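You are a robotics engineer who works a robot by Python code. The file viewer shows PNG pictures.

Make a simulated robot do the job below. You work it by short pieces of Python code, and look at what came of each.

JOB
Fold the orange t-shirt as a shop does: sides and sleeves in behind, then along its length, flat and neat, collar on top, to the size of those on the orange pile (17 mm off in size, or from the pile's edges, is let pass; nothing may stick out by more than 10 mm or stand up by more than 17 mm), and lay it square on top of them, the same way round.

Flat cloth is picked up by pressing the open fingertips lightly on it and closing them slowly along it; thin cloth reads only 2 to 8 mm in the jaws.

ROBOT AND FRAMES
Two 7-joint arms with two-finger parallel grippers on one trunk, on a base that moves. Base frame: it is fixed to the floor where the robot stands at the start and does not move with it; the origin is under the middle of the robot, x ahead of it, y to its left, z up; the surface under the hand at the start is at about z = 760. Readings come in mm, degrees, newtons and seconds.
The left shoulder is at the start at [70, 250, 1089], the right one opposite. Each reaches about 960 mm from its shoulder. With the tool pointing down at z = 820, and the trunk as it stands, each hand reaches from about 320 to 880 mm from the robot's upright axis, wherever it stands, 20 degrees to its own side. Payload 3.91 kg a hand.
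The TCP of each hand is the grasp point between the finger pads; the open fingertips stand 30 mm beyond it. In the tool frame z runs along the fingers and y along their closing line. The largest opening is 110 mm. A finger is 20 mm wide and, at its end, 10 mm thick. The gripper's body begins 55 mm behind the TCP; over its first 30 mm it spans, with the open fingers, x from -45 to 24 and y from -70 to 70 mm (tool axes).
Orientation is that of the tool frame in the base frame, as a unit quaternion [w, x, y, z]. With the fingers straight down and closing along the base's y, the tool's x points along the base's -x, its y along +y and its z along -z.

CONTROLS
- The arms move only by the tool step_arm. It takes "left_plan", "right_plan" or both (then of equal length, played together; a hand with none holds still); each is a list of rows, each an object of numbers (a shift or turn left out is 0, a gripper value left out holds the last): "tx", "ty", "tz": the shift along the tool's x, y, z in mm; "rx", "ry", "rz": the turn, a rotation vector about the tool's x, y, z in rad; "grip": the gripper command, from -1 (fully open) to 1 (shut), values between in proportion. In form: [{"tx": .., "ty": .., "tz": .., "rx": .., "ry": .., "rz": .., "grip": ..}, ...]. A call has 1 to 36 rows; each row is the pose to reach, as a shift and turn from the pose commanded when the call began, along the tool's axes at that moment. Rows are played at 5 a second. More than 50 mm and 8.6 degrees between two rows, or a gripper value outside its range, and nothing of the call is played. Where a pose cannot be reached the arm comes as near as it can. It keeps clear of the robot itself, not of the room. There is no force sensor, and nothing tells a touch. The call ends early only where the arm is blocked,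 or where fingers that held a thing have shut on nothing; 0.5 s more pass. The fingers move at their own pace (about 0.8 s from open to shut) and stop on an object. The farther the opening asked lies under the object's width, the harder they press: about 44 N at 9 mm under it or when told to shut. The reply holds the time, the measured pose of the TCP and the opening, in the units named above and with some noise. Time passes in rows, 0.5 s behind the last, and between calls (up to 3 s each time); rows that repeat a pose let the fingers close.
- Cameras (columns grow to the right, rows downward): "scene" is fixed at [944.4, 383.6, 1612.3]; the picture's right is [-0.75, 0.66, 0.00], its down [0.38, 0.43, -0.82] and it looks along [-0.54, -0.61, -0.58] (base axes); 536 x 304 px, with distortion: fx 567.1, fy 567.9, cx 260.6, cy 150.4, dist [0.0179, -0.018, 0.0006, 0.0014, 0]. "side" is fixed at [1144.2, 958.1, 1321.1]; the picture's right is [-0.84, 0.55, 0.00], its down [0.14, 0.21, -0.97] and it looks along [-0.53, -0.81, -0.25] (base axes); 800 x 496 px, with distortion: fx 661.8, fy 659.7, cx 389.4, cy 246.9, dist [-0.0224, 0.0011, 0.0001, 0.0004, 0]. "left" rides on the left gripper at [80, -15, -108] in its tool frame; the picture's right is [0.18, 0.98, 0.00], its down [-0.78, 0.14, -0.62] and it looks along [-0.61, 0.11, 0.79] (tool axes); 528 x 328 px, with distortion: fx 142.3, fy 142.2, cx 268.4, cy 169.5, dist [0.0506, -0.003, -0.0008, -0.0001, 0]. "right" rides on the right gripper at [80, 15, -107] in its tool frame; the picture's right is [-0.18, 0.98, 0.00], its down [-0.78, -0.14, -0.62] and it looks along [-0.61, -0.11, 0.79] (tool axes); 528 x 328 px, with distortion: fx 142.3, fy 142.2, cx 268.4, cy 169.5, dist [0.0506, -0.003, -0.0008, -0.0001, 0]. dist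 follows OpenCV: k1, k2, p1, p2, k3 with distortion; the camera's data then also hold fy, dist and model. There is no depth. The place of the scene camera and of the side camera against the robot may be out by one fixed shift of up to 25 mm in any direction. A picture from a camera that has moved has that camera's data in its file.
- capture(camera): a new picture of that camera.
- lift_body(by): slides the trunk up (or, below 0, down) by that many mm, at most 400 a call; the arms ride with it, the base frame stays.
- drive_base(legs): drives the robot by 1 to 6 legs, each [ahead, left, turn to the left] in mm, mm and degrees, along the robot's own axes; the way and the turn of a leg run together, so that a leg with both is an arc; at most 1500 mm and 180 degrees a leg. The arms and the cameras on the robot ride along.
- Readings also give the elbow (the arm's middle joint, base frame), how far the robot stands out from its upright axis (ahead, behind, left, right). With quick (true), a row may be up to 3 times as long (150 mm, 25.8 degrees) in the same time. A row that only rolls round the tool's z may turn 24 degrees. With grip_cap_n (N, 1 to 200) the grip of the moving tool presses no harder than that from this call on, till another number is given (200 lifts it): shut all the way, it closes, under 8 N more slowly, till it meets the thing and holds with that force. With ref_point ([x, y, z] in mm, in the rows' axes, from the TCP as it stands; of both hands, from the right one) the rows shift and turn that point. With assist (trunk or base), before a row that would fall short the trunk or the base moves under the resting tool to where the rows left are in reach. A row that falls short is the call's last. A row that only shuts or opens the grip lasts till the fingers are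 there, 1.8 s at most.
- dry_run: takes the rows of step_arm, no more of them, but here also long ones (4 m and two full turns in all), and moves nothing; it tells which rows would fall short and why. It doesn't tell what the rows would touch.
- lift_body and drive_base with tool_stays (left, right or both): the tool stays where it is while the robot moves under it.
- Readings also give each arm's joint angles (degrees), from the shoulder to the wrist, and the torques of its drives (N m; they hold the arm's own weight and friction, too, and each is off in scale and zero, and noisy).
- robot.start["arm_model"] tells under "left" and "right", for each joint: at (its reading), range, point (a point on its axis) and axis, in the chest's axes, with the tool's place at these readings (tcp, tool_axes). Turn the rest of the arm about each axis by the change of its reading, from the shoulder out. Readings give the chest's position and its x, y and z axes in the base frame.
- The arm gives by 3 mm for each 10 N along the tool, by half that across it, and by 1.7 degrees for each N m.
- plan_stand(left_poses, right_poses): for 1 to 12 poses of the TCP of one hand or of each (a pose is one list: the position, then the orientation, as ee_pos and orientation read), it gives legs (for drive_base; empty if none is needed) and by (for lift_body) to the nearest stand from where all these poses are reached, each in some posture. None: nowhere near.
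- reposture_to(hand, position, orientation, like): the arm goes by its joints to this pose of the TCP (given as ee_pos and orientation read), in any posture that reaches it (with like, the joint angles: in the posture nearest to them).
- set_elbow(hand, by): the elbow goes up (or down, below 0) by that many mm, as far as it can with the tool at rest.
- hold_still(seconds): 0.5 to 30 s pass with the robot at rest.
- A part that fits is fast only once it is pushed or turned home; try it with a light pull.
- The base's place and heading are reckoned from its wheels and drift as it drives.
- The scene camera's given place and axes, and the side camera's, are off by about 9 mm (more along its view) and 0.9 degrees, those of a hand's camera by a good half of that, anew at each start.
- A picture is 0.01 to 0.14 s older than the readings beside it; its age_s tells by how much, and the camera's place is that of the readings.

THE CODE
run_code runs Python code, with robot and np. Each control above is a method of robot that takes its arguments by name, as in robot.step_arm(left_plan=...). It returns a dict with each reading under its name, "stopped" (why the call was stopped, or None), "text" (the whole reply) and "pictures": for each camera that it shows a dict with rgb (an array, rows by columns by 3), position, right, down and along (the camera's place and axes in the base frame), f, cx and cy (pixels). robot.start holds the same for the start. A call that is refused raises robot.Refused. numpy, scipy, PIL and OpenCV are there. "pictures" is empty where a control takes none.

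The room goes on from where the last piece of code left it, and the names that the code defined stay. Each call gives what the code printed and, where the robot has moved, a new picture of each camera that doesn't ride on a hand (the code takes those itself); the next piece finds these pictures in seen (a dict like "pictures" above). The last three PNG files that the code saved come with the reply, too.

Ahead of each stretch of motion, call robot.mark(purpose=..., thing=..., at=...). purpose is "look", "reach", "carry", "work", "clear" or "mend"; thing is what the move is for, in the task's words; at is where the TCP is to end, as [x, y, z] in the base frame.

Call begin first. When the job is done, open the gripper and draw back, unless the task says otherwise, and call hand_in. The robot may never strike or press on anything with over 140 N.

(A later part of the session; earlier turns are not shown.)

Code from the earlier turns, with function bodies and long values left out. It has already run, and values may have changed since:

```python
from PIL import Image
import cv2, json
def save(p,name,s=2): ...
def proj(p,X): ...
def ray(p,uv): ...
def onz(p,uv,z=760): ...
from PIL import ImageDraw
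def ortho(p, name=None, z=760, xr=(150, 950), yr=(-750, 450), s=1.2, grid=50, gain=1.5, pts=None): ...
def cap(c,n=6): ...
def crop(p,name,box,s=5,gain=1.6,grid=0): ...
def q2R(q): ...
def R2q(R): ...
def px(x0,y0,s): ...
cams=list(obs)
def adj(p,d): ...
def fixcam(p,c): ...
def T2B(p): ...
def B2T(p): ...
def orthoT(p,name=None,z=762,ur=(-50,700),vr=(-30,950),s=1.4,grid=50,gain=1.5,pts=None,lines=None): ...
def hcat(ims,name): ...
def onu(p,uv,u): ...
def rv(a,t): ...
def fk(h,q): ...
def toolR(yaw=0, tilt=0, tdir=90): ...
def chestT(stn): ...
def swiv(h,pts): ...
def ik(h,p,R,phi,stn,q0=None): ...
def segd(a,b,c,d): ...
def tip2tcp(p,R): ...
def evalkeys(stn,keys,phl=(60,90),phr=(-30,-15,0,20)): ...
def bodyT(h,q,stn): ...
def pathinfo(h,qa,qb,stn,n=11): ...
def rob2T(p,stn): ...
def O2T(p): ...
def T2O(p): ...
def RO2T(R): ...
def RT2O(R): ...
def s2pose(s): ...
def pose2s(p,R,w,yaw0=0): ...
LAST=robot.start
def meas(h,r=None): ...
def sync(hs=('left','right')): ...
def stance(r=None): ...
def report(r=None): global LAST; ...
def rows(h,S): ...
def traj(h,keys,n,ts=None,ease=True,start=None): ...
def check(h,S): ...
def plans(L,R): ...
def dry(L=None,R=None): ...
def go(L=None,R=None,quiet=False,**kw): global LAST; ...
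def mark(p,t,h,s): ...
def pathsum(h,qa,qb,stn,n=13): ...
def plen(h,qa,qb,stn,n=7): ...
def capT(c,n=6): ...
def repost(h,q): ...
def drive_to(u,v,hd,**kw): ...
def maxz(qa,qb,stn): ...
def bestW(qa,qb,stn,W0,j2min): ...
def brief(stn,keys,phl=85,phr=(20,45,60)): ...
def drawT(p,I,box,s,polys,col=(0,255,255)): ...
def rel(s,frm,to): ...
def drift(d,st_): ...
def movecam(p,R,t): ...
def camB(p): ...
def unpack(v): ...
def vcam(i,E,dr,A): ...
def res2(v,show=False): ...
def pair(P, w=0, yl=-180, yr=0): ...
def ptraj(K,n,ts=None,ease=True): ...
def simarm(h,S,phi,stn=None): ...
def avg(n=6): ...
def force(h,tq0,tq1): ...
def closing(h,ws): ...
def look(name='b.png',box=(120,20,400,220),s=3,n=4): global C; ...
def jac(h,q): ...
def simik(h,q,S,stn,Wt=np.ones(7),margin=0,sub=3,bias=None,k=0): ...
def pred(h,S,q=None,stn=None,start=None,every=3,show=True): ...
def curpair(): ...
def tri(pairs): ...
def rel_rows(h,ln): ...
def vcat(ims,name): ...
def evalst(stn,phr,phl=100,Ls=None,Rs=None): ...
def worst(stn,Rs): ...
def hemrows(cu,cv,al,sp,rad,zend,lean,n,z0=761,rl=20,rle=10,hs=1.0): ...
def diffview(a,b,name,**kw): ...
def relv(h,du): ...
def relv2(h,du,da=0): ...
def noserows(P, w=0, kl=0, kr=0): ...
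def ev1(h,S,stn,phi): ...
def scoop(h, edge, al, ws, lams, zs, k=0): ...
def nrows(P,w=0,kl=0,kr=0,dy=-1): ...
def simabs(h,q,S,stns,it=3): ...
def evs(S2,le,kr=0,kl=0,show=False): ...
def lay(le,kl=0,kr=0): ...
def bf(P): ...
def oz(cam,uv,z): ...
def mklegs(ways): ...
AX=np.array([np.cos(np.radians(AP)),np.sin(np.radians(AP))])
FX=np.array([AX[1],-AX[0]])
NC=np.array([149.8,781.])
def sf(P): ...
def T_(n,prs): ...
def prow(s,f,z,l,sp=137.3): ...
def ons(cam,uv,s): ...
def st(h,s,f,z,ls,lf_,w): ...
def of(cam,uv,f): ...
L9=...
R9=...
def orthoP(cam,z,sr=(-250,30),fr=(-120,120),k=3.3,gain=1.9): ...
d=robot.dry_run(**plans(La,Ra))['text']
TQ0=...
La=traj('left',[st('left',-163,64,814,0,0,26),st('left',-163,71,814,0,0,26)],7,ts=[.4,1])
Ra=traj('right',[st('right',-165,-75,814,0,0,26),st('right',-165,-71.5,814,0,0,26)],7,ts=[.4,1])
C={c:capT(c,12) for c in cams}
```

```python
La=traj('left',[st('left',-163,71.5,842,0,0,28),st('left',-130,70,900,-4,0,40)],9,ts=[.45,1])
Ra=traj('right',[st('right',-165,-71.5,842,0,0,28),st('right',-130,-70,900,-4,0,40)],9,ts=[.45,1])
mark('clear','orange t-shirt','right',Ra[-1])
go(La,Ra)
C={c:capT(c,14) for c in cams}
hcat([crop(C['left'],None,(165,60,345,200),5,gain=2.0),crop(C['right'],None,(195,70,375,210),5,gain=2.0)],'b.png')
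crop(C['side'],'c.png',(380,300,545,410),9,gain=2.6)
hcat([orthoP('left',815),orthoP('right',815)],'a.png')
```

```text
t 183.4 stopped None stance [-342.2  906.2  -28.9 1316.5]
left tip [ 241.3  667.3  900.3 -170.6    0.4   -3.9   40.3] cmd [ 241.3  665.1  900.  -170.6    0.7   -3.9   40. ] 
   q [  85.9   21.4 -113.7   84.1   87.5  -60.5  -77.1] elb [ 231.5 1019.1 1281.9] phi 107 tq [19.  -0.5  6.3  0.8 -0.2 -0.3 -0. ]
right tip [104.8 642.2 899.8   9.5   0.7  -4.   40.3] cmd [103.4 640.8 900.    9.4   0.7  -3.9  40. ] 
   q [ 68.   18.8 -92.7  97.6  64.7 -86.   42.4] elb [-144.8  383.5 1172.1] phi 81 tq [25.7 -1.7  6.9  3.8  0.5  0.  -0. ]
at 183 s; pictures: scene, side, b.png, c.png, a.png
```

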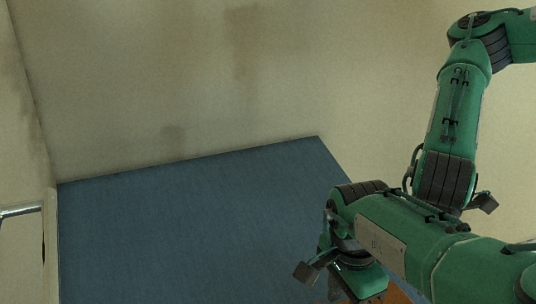

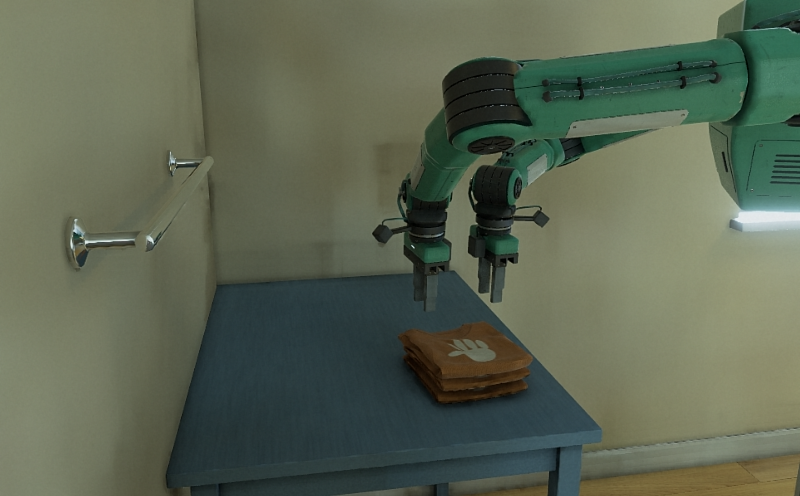

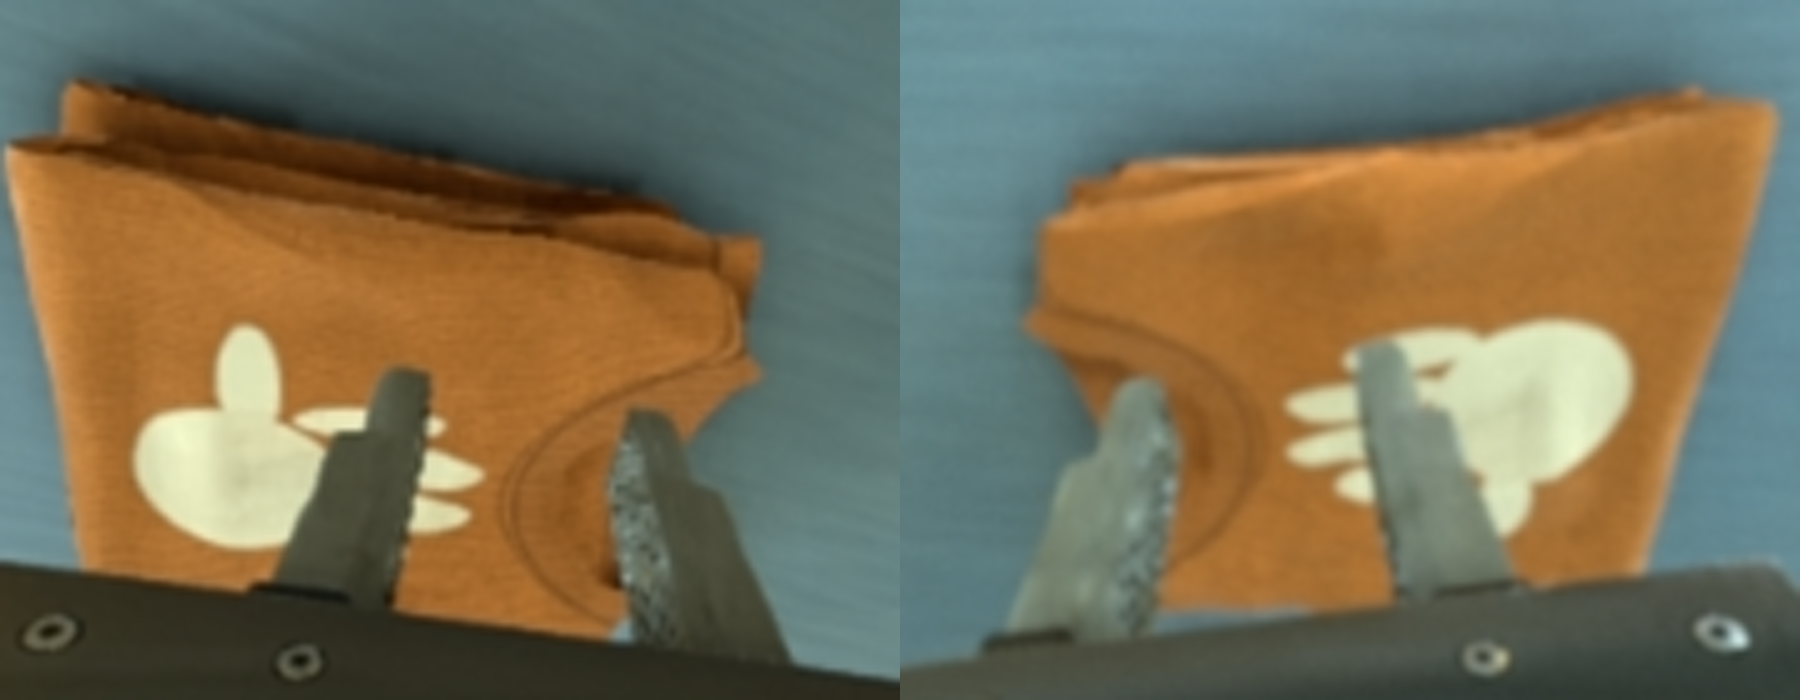

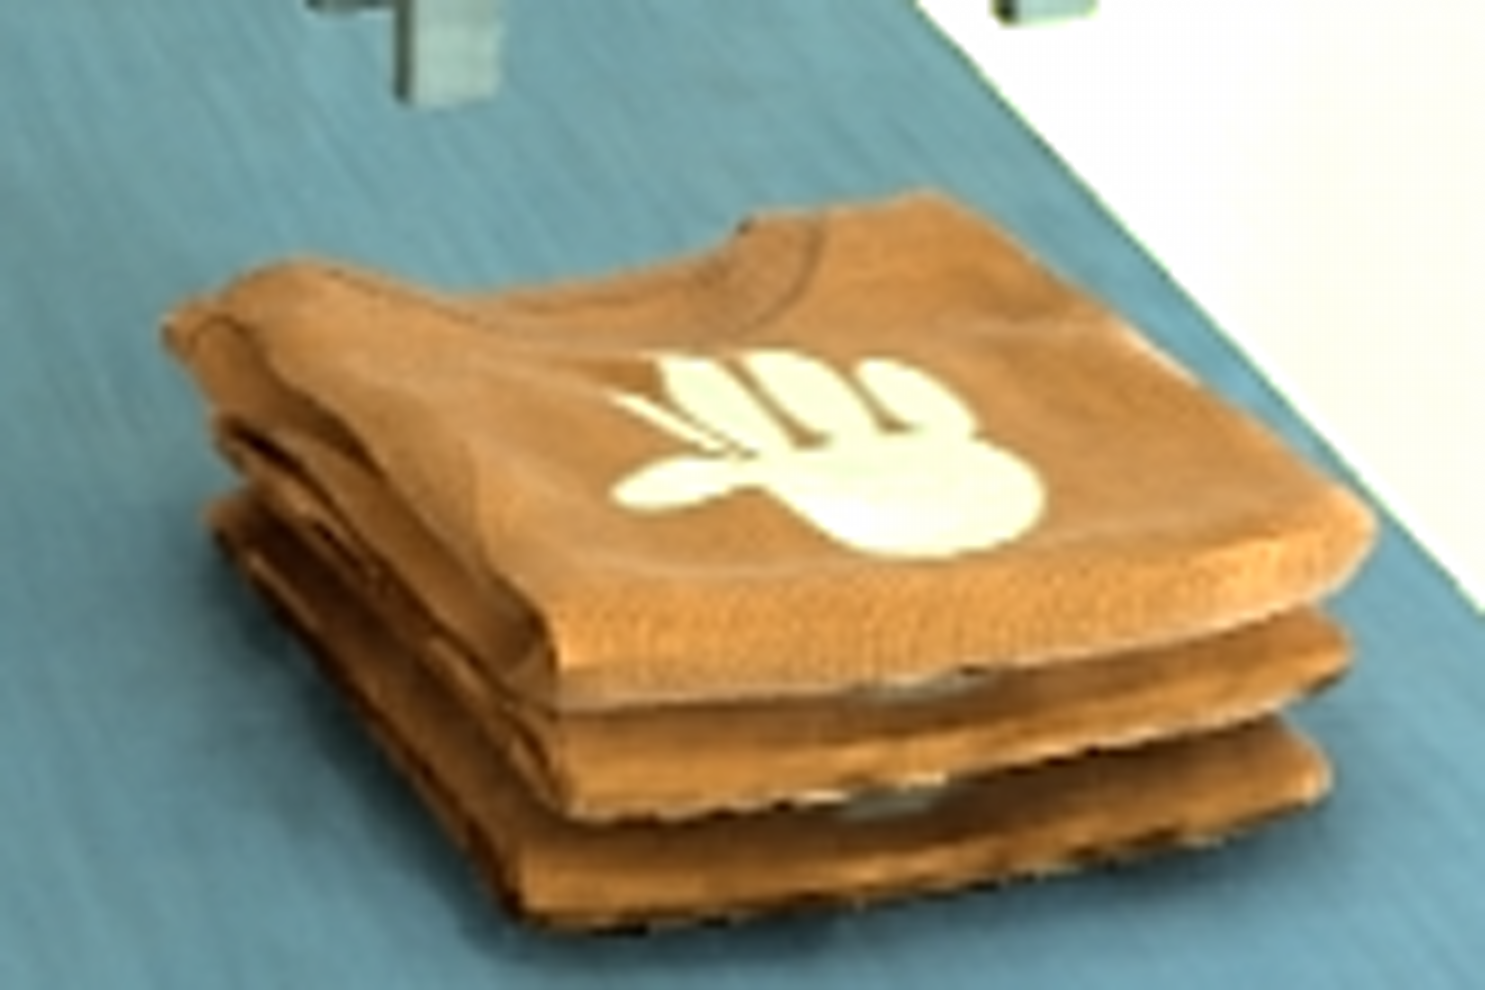

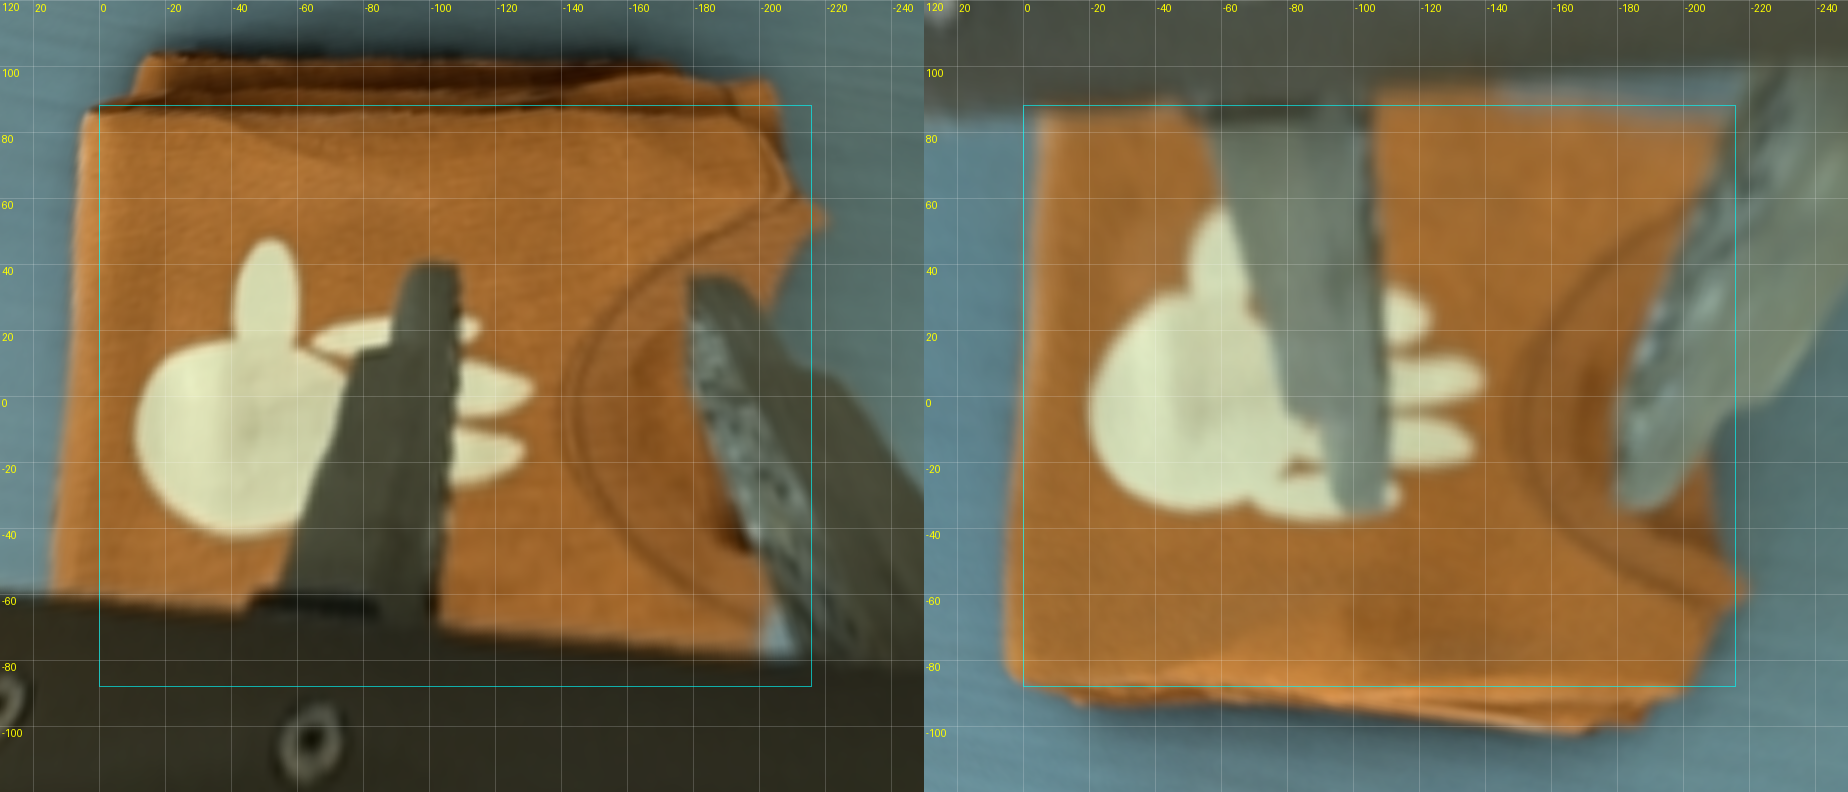

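```python
ts=[.22,.42,.62,.8,1]
L8=traj('left',[st('left',-158,98,878,-4,-9,30),st('left',-178,115,842,-4,-17,22),st('left',-180,113,804,-4,-19,22),st('left',-180,102,804.5,-4,-19,22),st('left',-180,90.5,809,-4,-19,22)],19,ts=ts,ease=False)
R8=traj('right',[st('right',-143,-100,878,-2,9,30),st('right',-154,-119,842,0,18,20),st('right',-155,-117,802,0,20,20),st('right',-155,-106,803,0,20,20),st('right',-155,-95,808.5,0,20,20)],19,ts=ts,ease=False)
d=robot.dry_run(**plans(L8,R8))['text']; print(d); pred('left',L8,every=6); pred('right',R8,every=9)
if d.startswith('every'):
    mark('work','side edges of the orange t-shirt','right',R8[-1])
    go(L8,R8)
    print(sf(meas('left')),sf(meas('right')))
    C={c:capT(c,12) for c in cams}
    hcat([crop(C['left'],None,(170,70,350,200),5,gain=2.0),crop(C['right'],None,(205,70,385,200),5,gain=2.0)],'b.png')
    crop(C['side'],'c.png',(380,300,545,410),9,gain=2.6)
```

```text
every row is in reach
l 0 [ 250.  659.  896. -171.   -1.   -4.] [  85.   21. -112.   80.   91.  -61.  -82.] phi 106 elb [ 232. 1018. 1275.] gv 596
l 6 [ 292.  628.  852. -171.  -15.   -7.] [  75.   13. -104.   51.  107.  -67. -108.] phi 100 elb [ 208.  971. 1211.] gv 569
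l 12 [ 290.  623.  804. -171.  -18.   -7.] [  69.    8. -103.   39.  110.  -68. -117.] phi 98 elb [ 184.  943. 1174.] gv 563
l 18 [ 270.  619.  809. -171.  -18.   -7.] [  70.   10. -103.   45.  109.  -67. -112.] phi 98 elb [ 191.  954. 1180.] gv 560
left min elbow v 942 min hand v 560 limit margins [85. 31. 35. 36. 54. 46. 55.] end phi 98
r 0 [ 96. 636. 896.   9.   3.  -3.] [ 67.  21. -93. 100.  63. -84.  43.] phi 81 elb [-153.  375. 1171.] gv 572
r 9 [ 60. 608. 816.   9.  19.   3.] [ 56.  34. -96. 107.  41. -62.  46.] phi 82 elb [-251.  336. 1126.] gv 531
r 18 [ 83. 612. 808.   9.  20.   3.] [ 56.  31. -95. 103.  42. -61.  45.] phi 82 elb [-236.  346. 1122.] gv 535
right min elbow v 331 min hand v 531 limit margins [103.  44.  51.  34. 101.  31. 126.] end phi 82
t 187.6 stopped None stance [-342.2  906.2  -28.8 1316.7]
left tip [ 271.2  620.7  808.6 -170.6  -17.8   -7.    22.3] cmd [ 270.2  619.4  809.  -170.6  -18.    -7.2   22. ] 
   q [  69.8    9.7 -101.9   45.3  106.6  -66.8 -111.7] elb [ 187.6  952.2 1176.1] phi 97 tq [21.1 -1.8  4.3  2.1 -0.  -0.2  0. ]
right tip [ 84.5 612.4 808.9   9.6  19.5   3.3  18.3] cmd [ 83.2 611.9 808.5   9.4  19.7   3.5  20. ] 
   q [ 56.2  31.1 -95.2 103.2  41.3 -61.   44.5] elb [-239.5  345.4 1119.1] phi 82 tq [22.1  0.3  5.8  6.4  0.2  0.5  0. ]
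[-179.    91.7  808.6] [-154.7  -93.5  808.9]
at 188 s; pictures: scene, side, b.png, c.png
```

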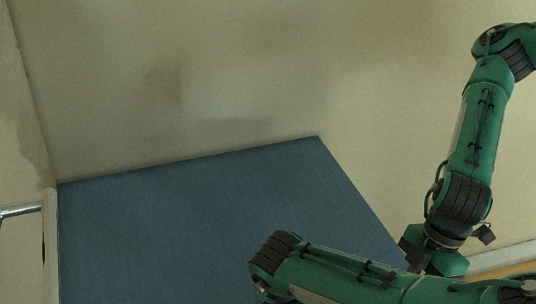

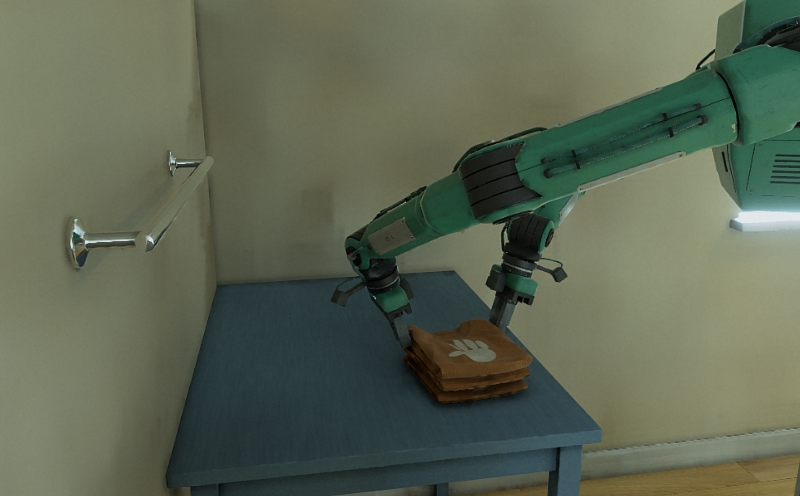

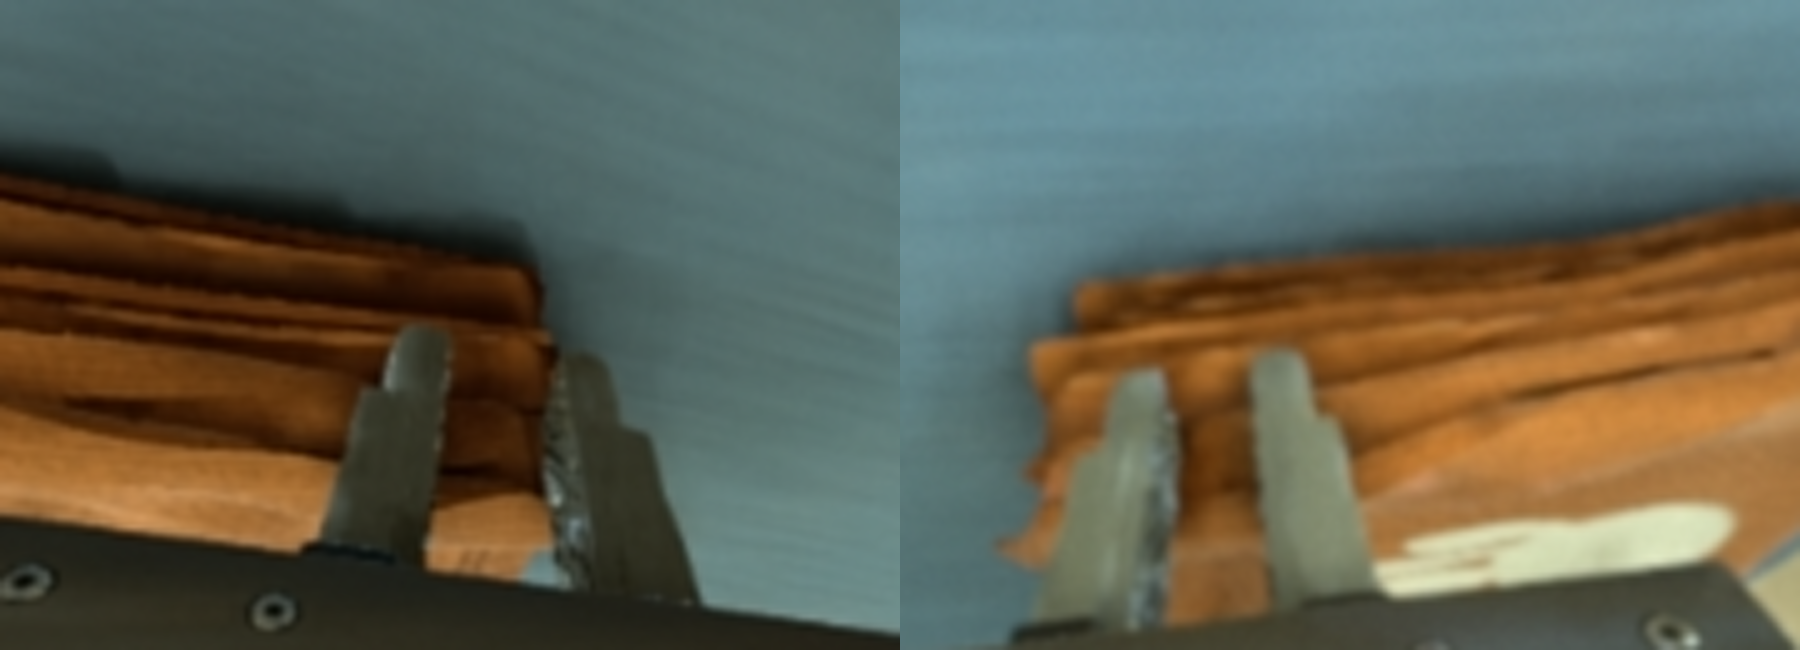

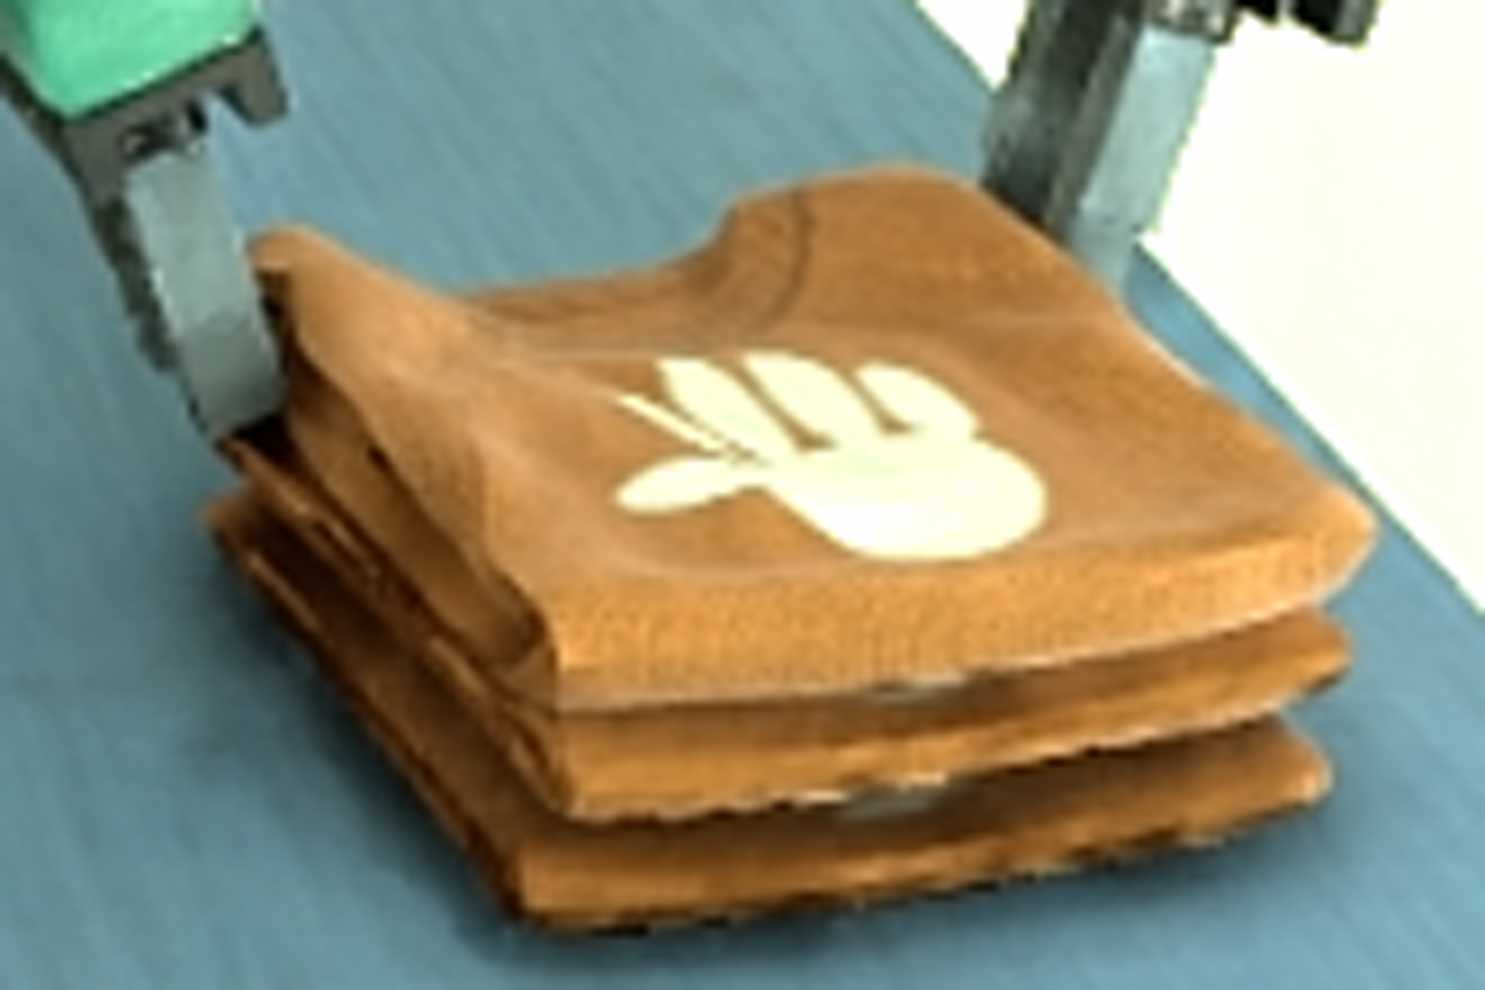

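```python
L9=traj('left',[st('left',-180,108,810,-4,-19,22),st('left',-172,110,850,-4,-12,32),st('left',-120,70,905,-4,0,60)],11,ts=[.3,.58,1])
R9=traj('right',[st('right',-155,-113,810,0,20,20),st('right',-152,-114,850,-1,12,32),st('right',-120,-70,905,-4,0,60)],11,ts=[.3,.58,1])
mark('clear','orange t-shirt','right',R9[-1])
go(L9,R9)
C={c:capT(c,14) for c in cams}
hcat([crop(C['left'],None,(165,60,345,200),5,gain=2.0),crop(C['right'],None,(195,70,375,210),5,gain=2.0)],'b.png')
crop(C['side'],'c.png',(380,300,545,410),9,gain=2.6)
hcat([orthoP('left',815),orthoP('right',815)],'a.png')
```

```text
t 190.3 stopped None stance [-342.2  906.2  -28.8 1314.8]
left tip [ 240.4  677.2  904.7 -170.8    0.7   -4.    60.3] cmd [ 239.6  675.   905.  -170.6    0.7   -3.9   60. ] 
   q [  87.5   22.5 -115.1   86.3   88.   -59.8  -76.6] elb [ 233.8 1026.4 1291. ] phi 109 tq [19.5  0.9  7.   1.4 -0.4 -0.1  0.1]
right tip [103.1 652.4 904.9   9.5   0.8  -4.2  60. ] cmd [101.7 650.7 905.    9.4   0.7  -3.9  60. ] 
   q [ 68.4  17.9 -92.7  98.6  64.7 -86.9  44. ] elb [-140.   387.5 1172.1] phi 81 tq [26.2 -1.8  6.9  4.5  0.4 -0.   0.1]
at 190 s; pictures: scene, side, b.png, c.png, a.png
```

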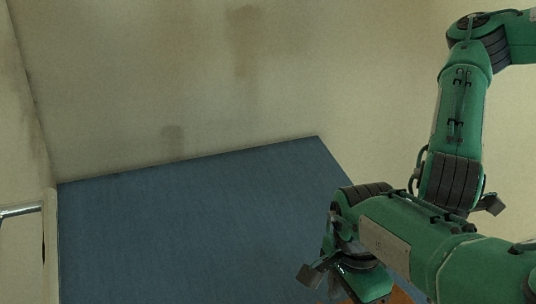

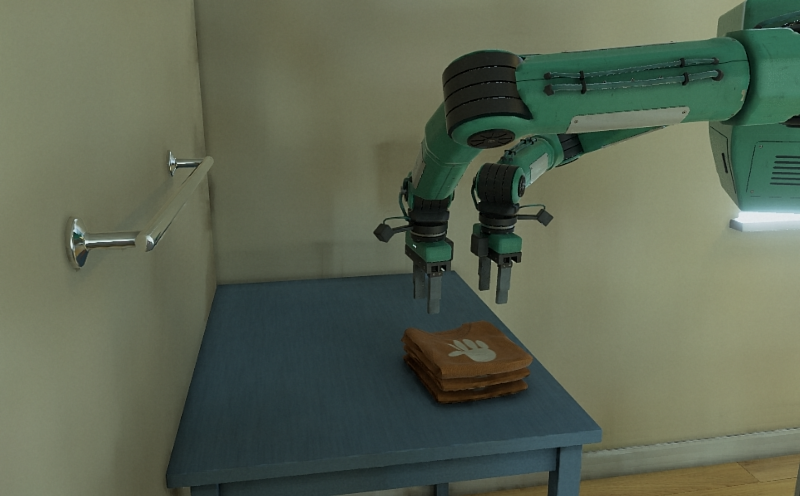

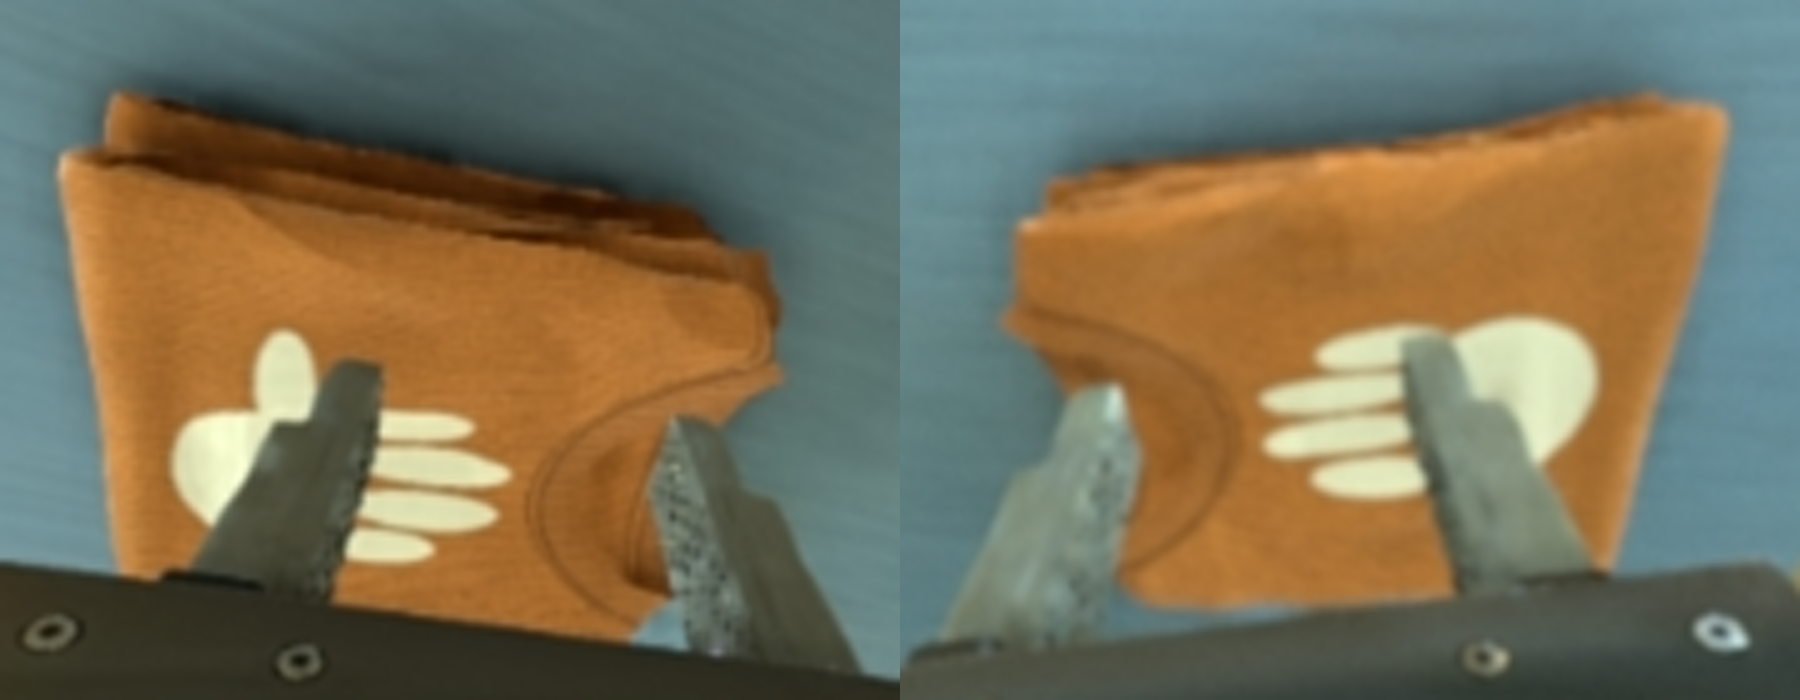

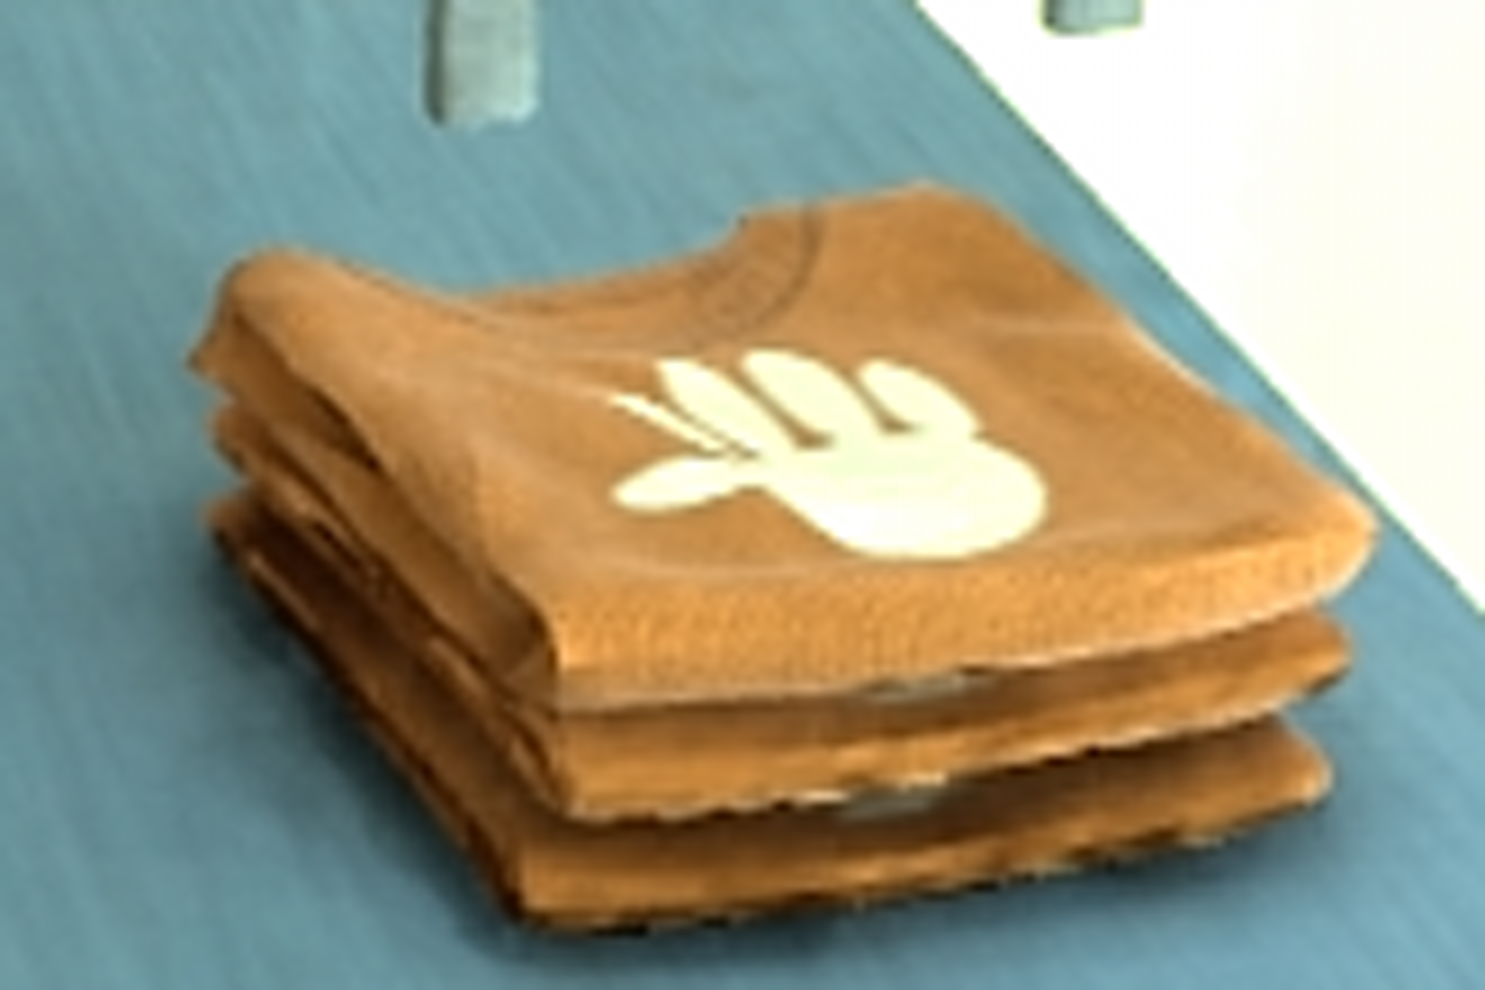

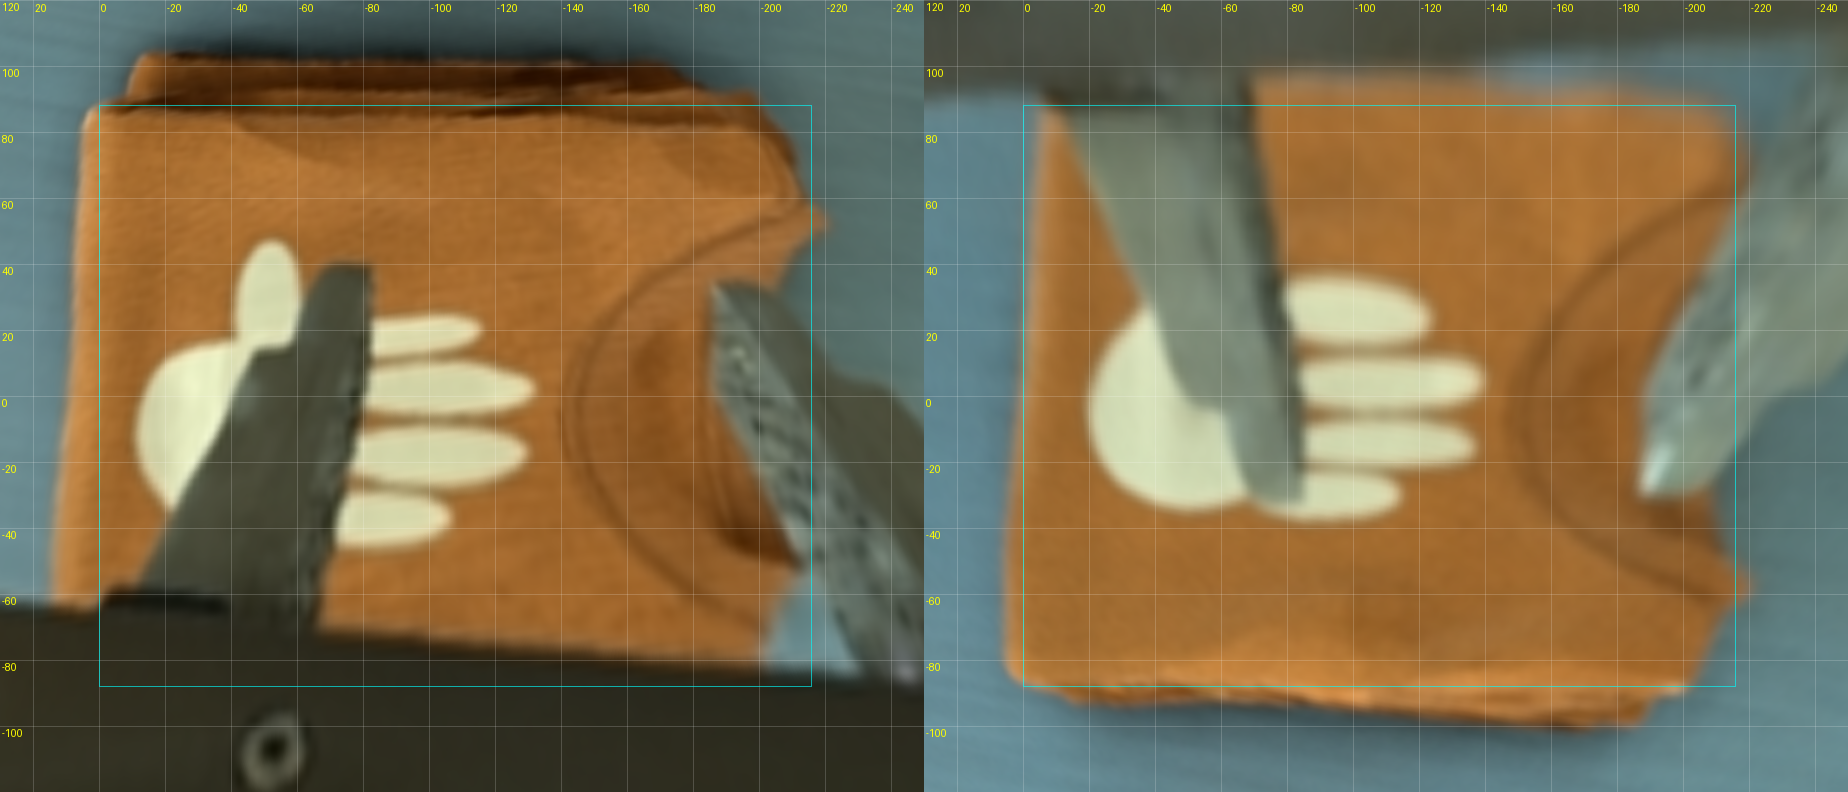

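```python
crop(C['left'],'b.png',(250,85,340,175),12,gain=2.2); crop(C['right'],'a.png',(205,95,305,200),11,gain=2.2)
crop(C['side'],'c.png',(395,312,505,362),14,gain=2.6)
S_,L_,R_=C['side'],C['left'],C['right']
sd=px(380,300,9); lf=px(165,60,5); rt=px(195,70,5)
for n,a,b,c in(('index',(610,396),(475,428),(1310,480)),('middle',(660,362),(512,473),(1262,443)),('ring',(745,353),(497,515),(1259,400)),('little',(858,365),(435,548),(1315,356)),('heel',(925,560),(172,465),(1600,378))):
    T_(n,[(L_,lf(*b)),(R_,rt(c[0]-900,c[1]))]); T_('   +side',[(S_,sd(*a)),(L_,lf(*b)),(R_,rt(c[0]-900,c[1]))])
T_('thumb',[(S_,sd(612,497)),(L_,lf(285,330))])
```

```text
index [-119.7   21.3  817.1] [array([2.2, 0.4]), array([ 2. , -0.3])]
   +side [-119.8   21.4  817.7] [array([0.1, 0.2]), array([2.3, 0.5]), array([ 2. , -0.1])]
middle [-135.9    2.8  814.8] [array([2. , 0.5]), array([ 1.9, -0.4])]
   +side [-135.9    2.7  815.9] [array([-0. ,  0.4]), array([2. , 0.8]), array([ 1.9, -0.1])]
ring [-133.2  -16.6  815.7] [array([2. , 0.4]), array([ 2.1, -0.4])]
   +side [-133.2  -16.5  816.4] [array([0.1, 0.3]), array([2. , 0.6]), array([ 2.1, -0.2])]
little [-110.3  -32.7  819.1] [array([1.9, 0.3]), array([ 2.2, -0.3])]
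   +side [-110.4  -32.5  820. ] [array([0.2, 0.3]), array([1.9, 0.5]), array([2.1, 0. ])]
heel [-15.5  -7.  815.9] [array([ 2.3, -0.1]), array([2.3, 0.1])]
   +side [-17.3  -4.7 818.3] [array([2.2, 0.6]), array([ 2.8, -0.4]), array([1.4, 2.1])]
thumb [-53.9  51.8 826.8] [array([-0.3,  0.1]), array([-0.1,  0.3])]
at 190 s; pictures: b.png, a.png, c.png
```

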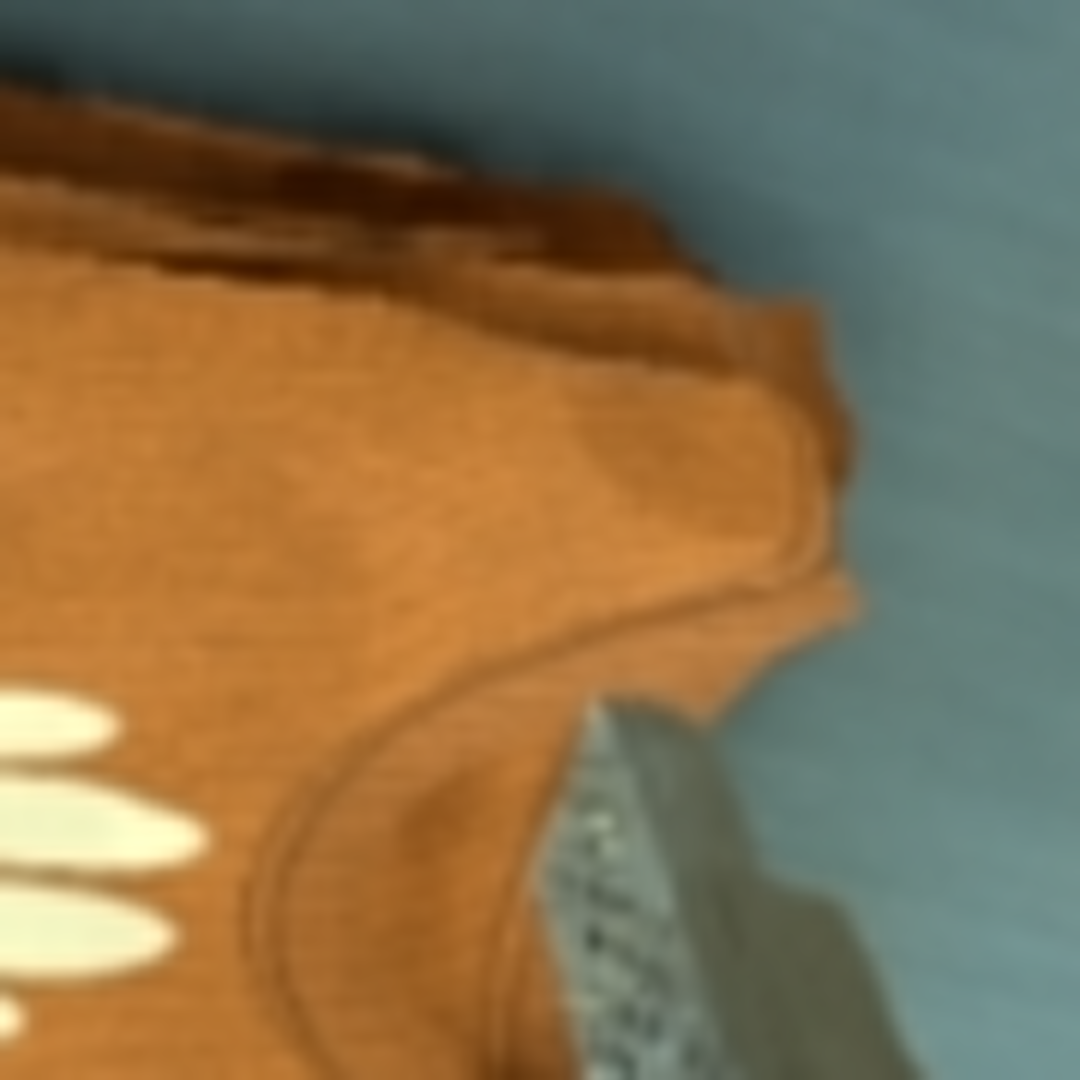

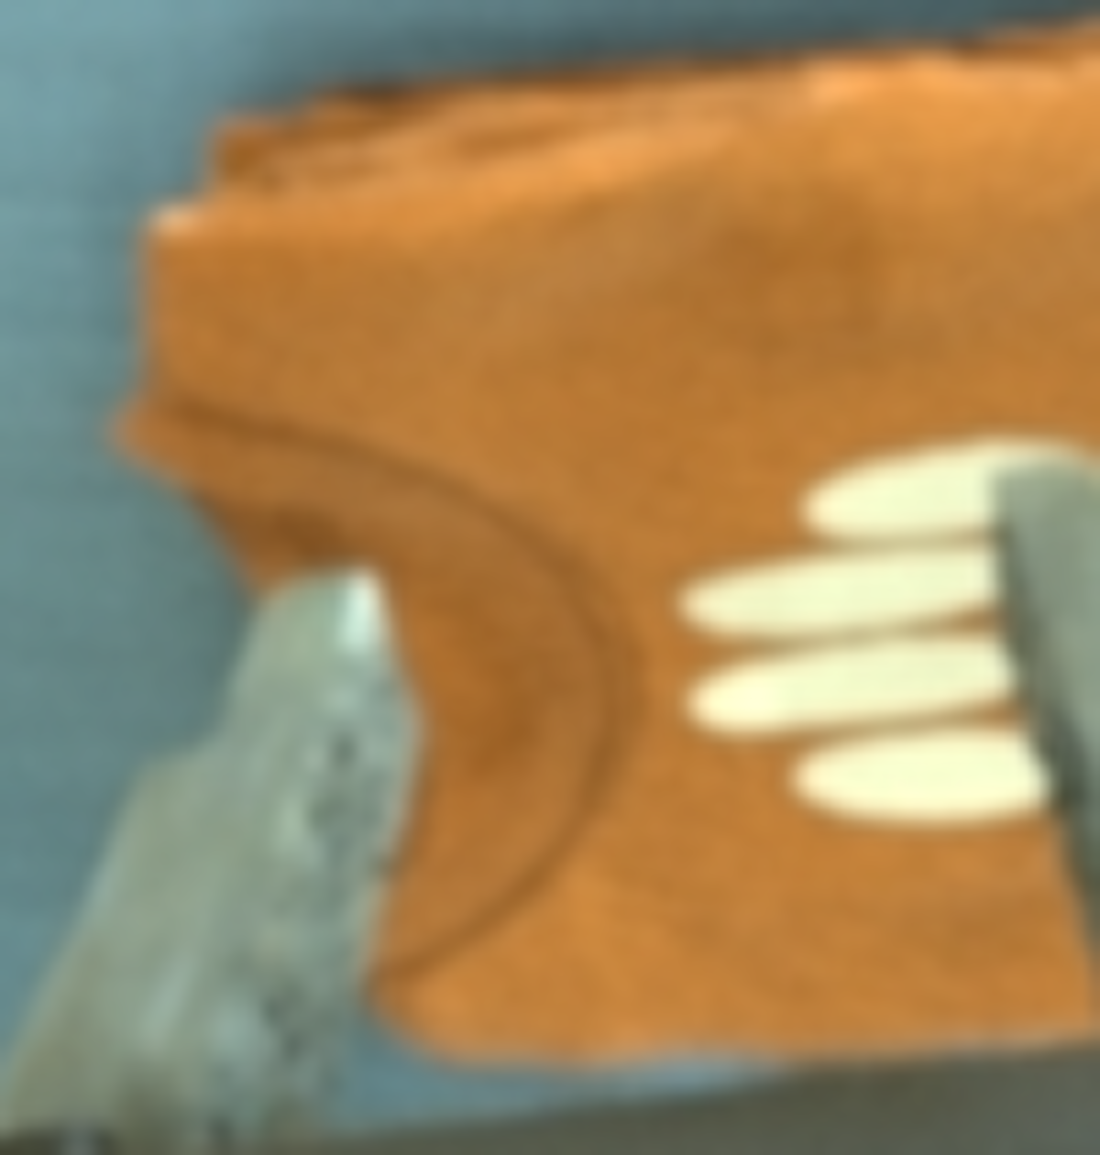

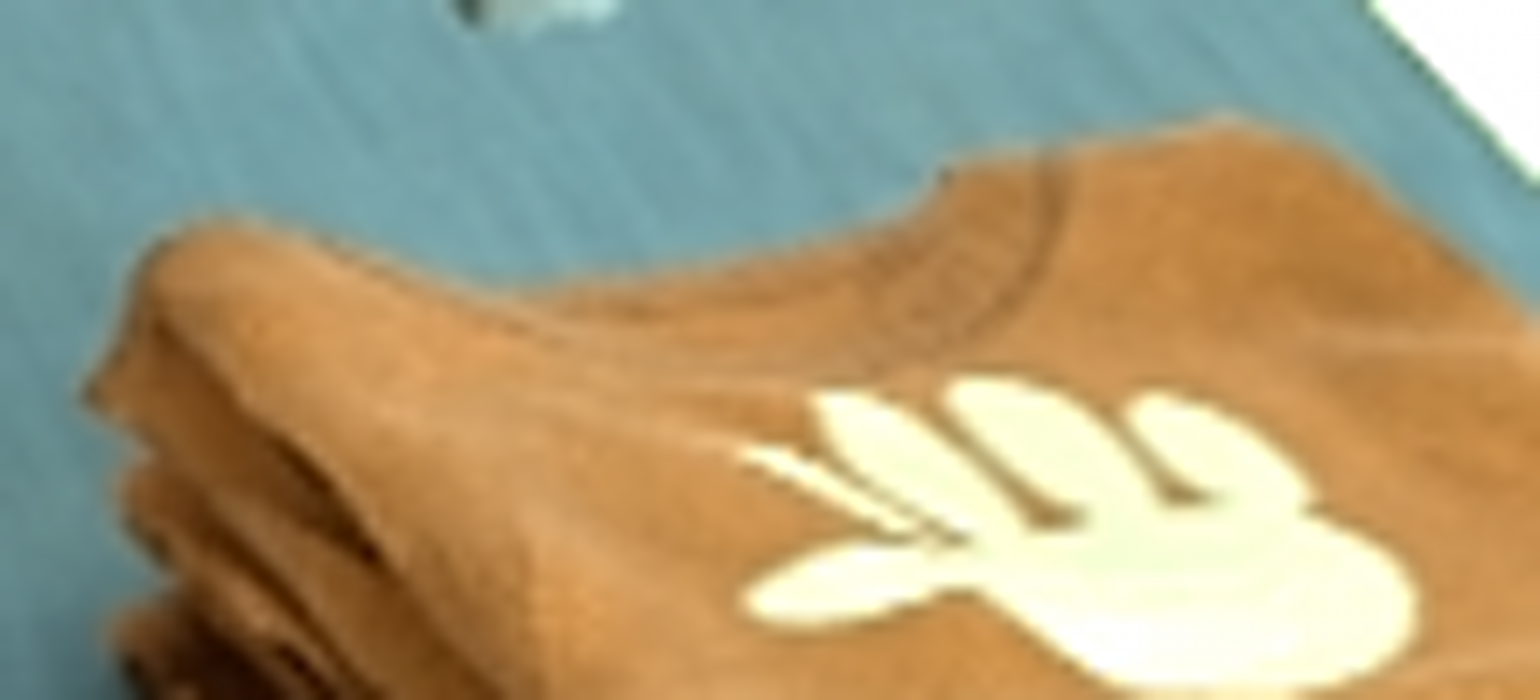

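```python
sd=px(395,312,14); lf=px(250,85,12); rt=px(205,95,11)
T_('far crest',[(S_,sd(225,217)),(L_,lf(815,520))])
T_('far crest b',[(S_,sd(225,217)),(L_,lf(800,480))])
T_('far crest c',[(S_,sd(225,217)),(L_,lf(760,540))])
T_('far sh corner',[(S_,sd(135,275)),(L_,lf(770,380))])
T_('far hem corner',[(S_,sd(85,395)),(L_,lf(815,303))])
T_('near sh',[(S_,sd(1228,118)),(R_,rt(150,225))])
T_('near seam',[(S_,sd(1050,155)),(R_,rt(160,400))])
T_('near tip',[(S_,sd(945,175)),(R_,rt(112,432))])
# right camera's silhouette of the far ridge, on planes f = 66, 72, 78
for p in((450,1060),(580,1068),(750,1052),(900,1050)):
    print([of('right',rt(*p),f) for f in(66,74,82)])
# check of that ray against the thumb tip height
print(sf(B2T(R_['position'])),sf(B2T(L_['position'])))
```

```text
far crest [-201.7   67.5  828.1] [array([-1. ,  0.2]), array([-0.8,  1.2])]
far crest b [-196.1   71.5  830.5] [array([-1.9,  0.3]), array([-1.4,  2.3])]
far crest c [-194.3   67.7  831.5] [array([ 0.2, -0. ]), array([ 0.1, -0.3])]
far sh corner [-189.8   84.7  826.5] [array([-0.5,  0.1]), array([-0.4,  0.6])]
far hem corner [-201.7   88.6  804.2] [array([-0.8,  0.1]), array([-0.6,  1. ])]
near sh [-196.4  -91.4  823.5] [array([-0.4, -0.2]), array([ 0.2, -0.6])]
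near seam [-207.   -66.3  818.3] [array([-0.9, -0.6]), array([ 0.6, -1.2])]
near tip [-222.5  -58.   809.9] [array([-0.3, -0.2]), array([ 0.2, -0.4])]
[array([-197.2,   66. ,  836.2]), array([-201.1,   74. ,  828.5]), array([-205. ,   82. ,  820.8])]
[array([-170.5,   66. ,  841.1]), array([-173.3,   74. ,  833.5]), array([-176.2,   82. ,  826. ])]
[array([-137.8,   66. ,  840.4]), array([-139.4,   74. ,  832.8]), array([-141.1,   82. ,  825.2])]
[array([-110. ,   66. ,  842.7]), array([-110.5,   74. ,  835.2]), array([-111.1,   82. ,  827.8])]
[ -94.2 -146.6 1041.2] [ -95.3  144.  1042.1]
at 190 s; pictures: none, as the robot has not moved
```

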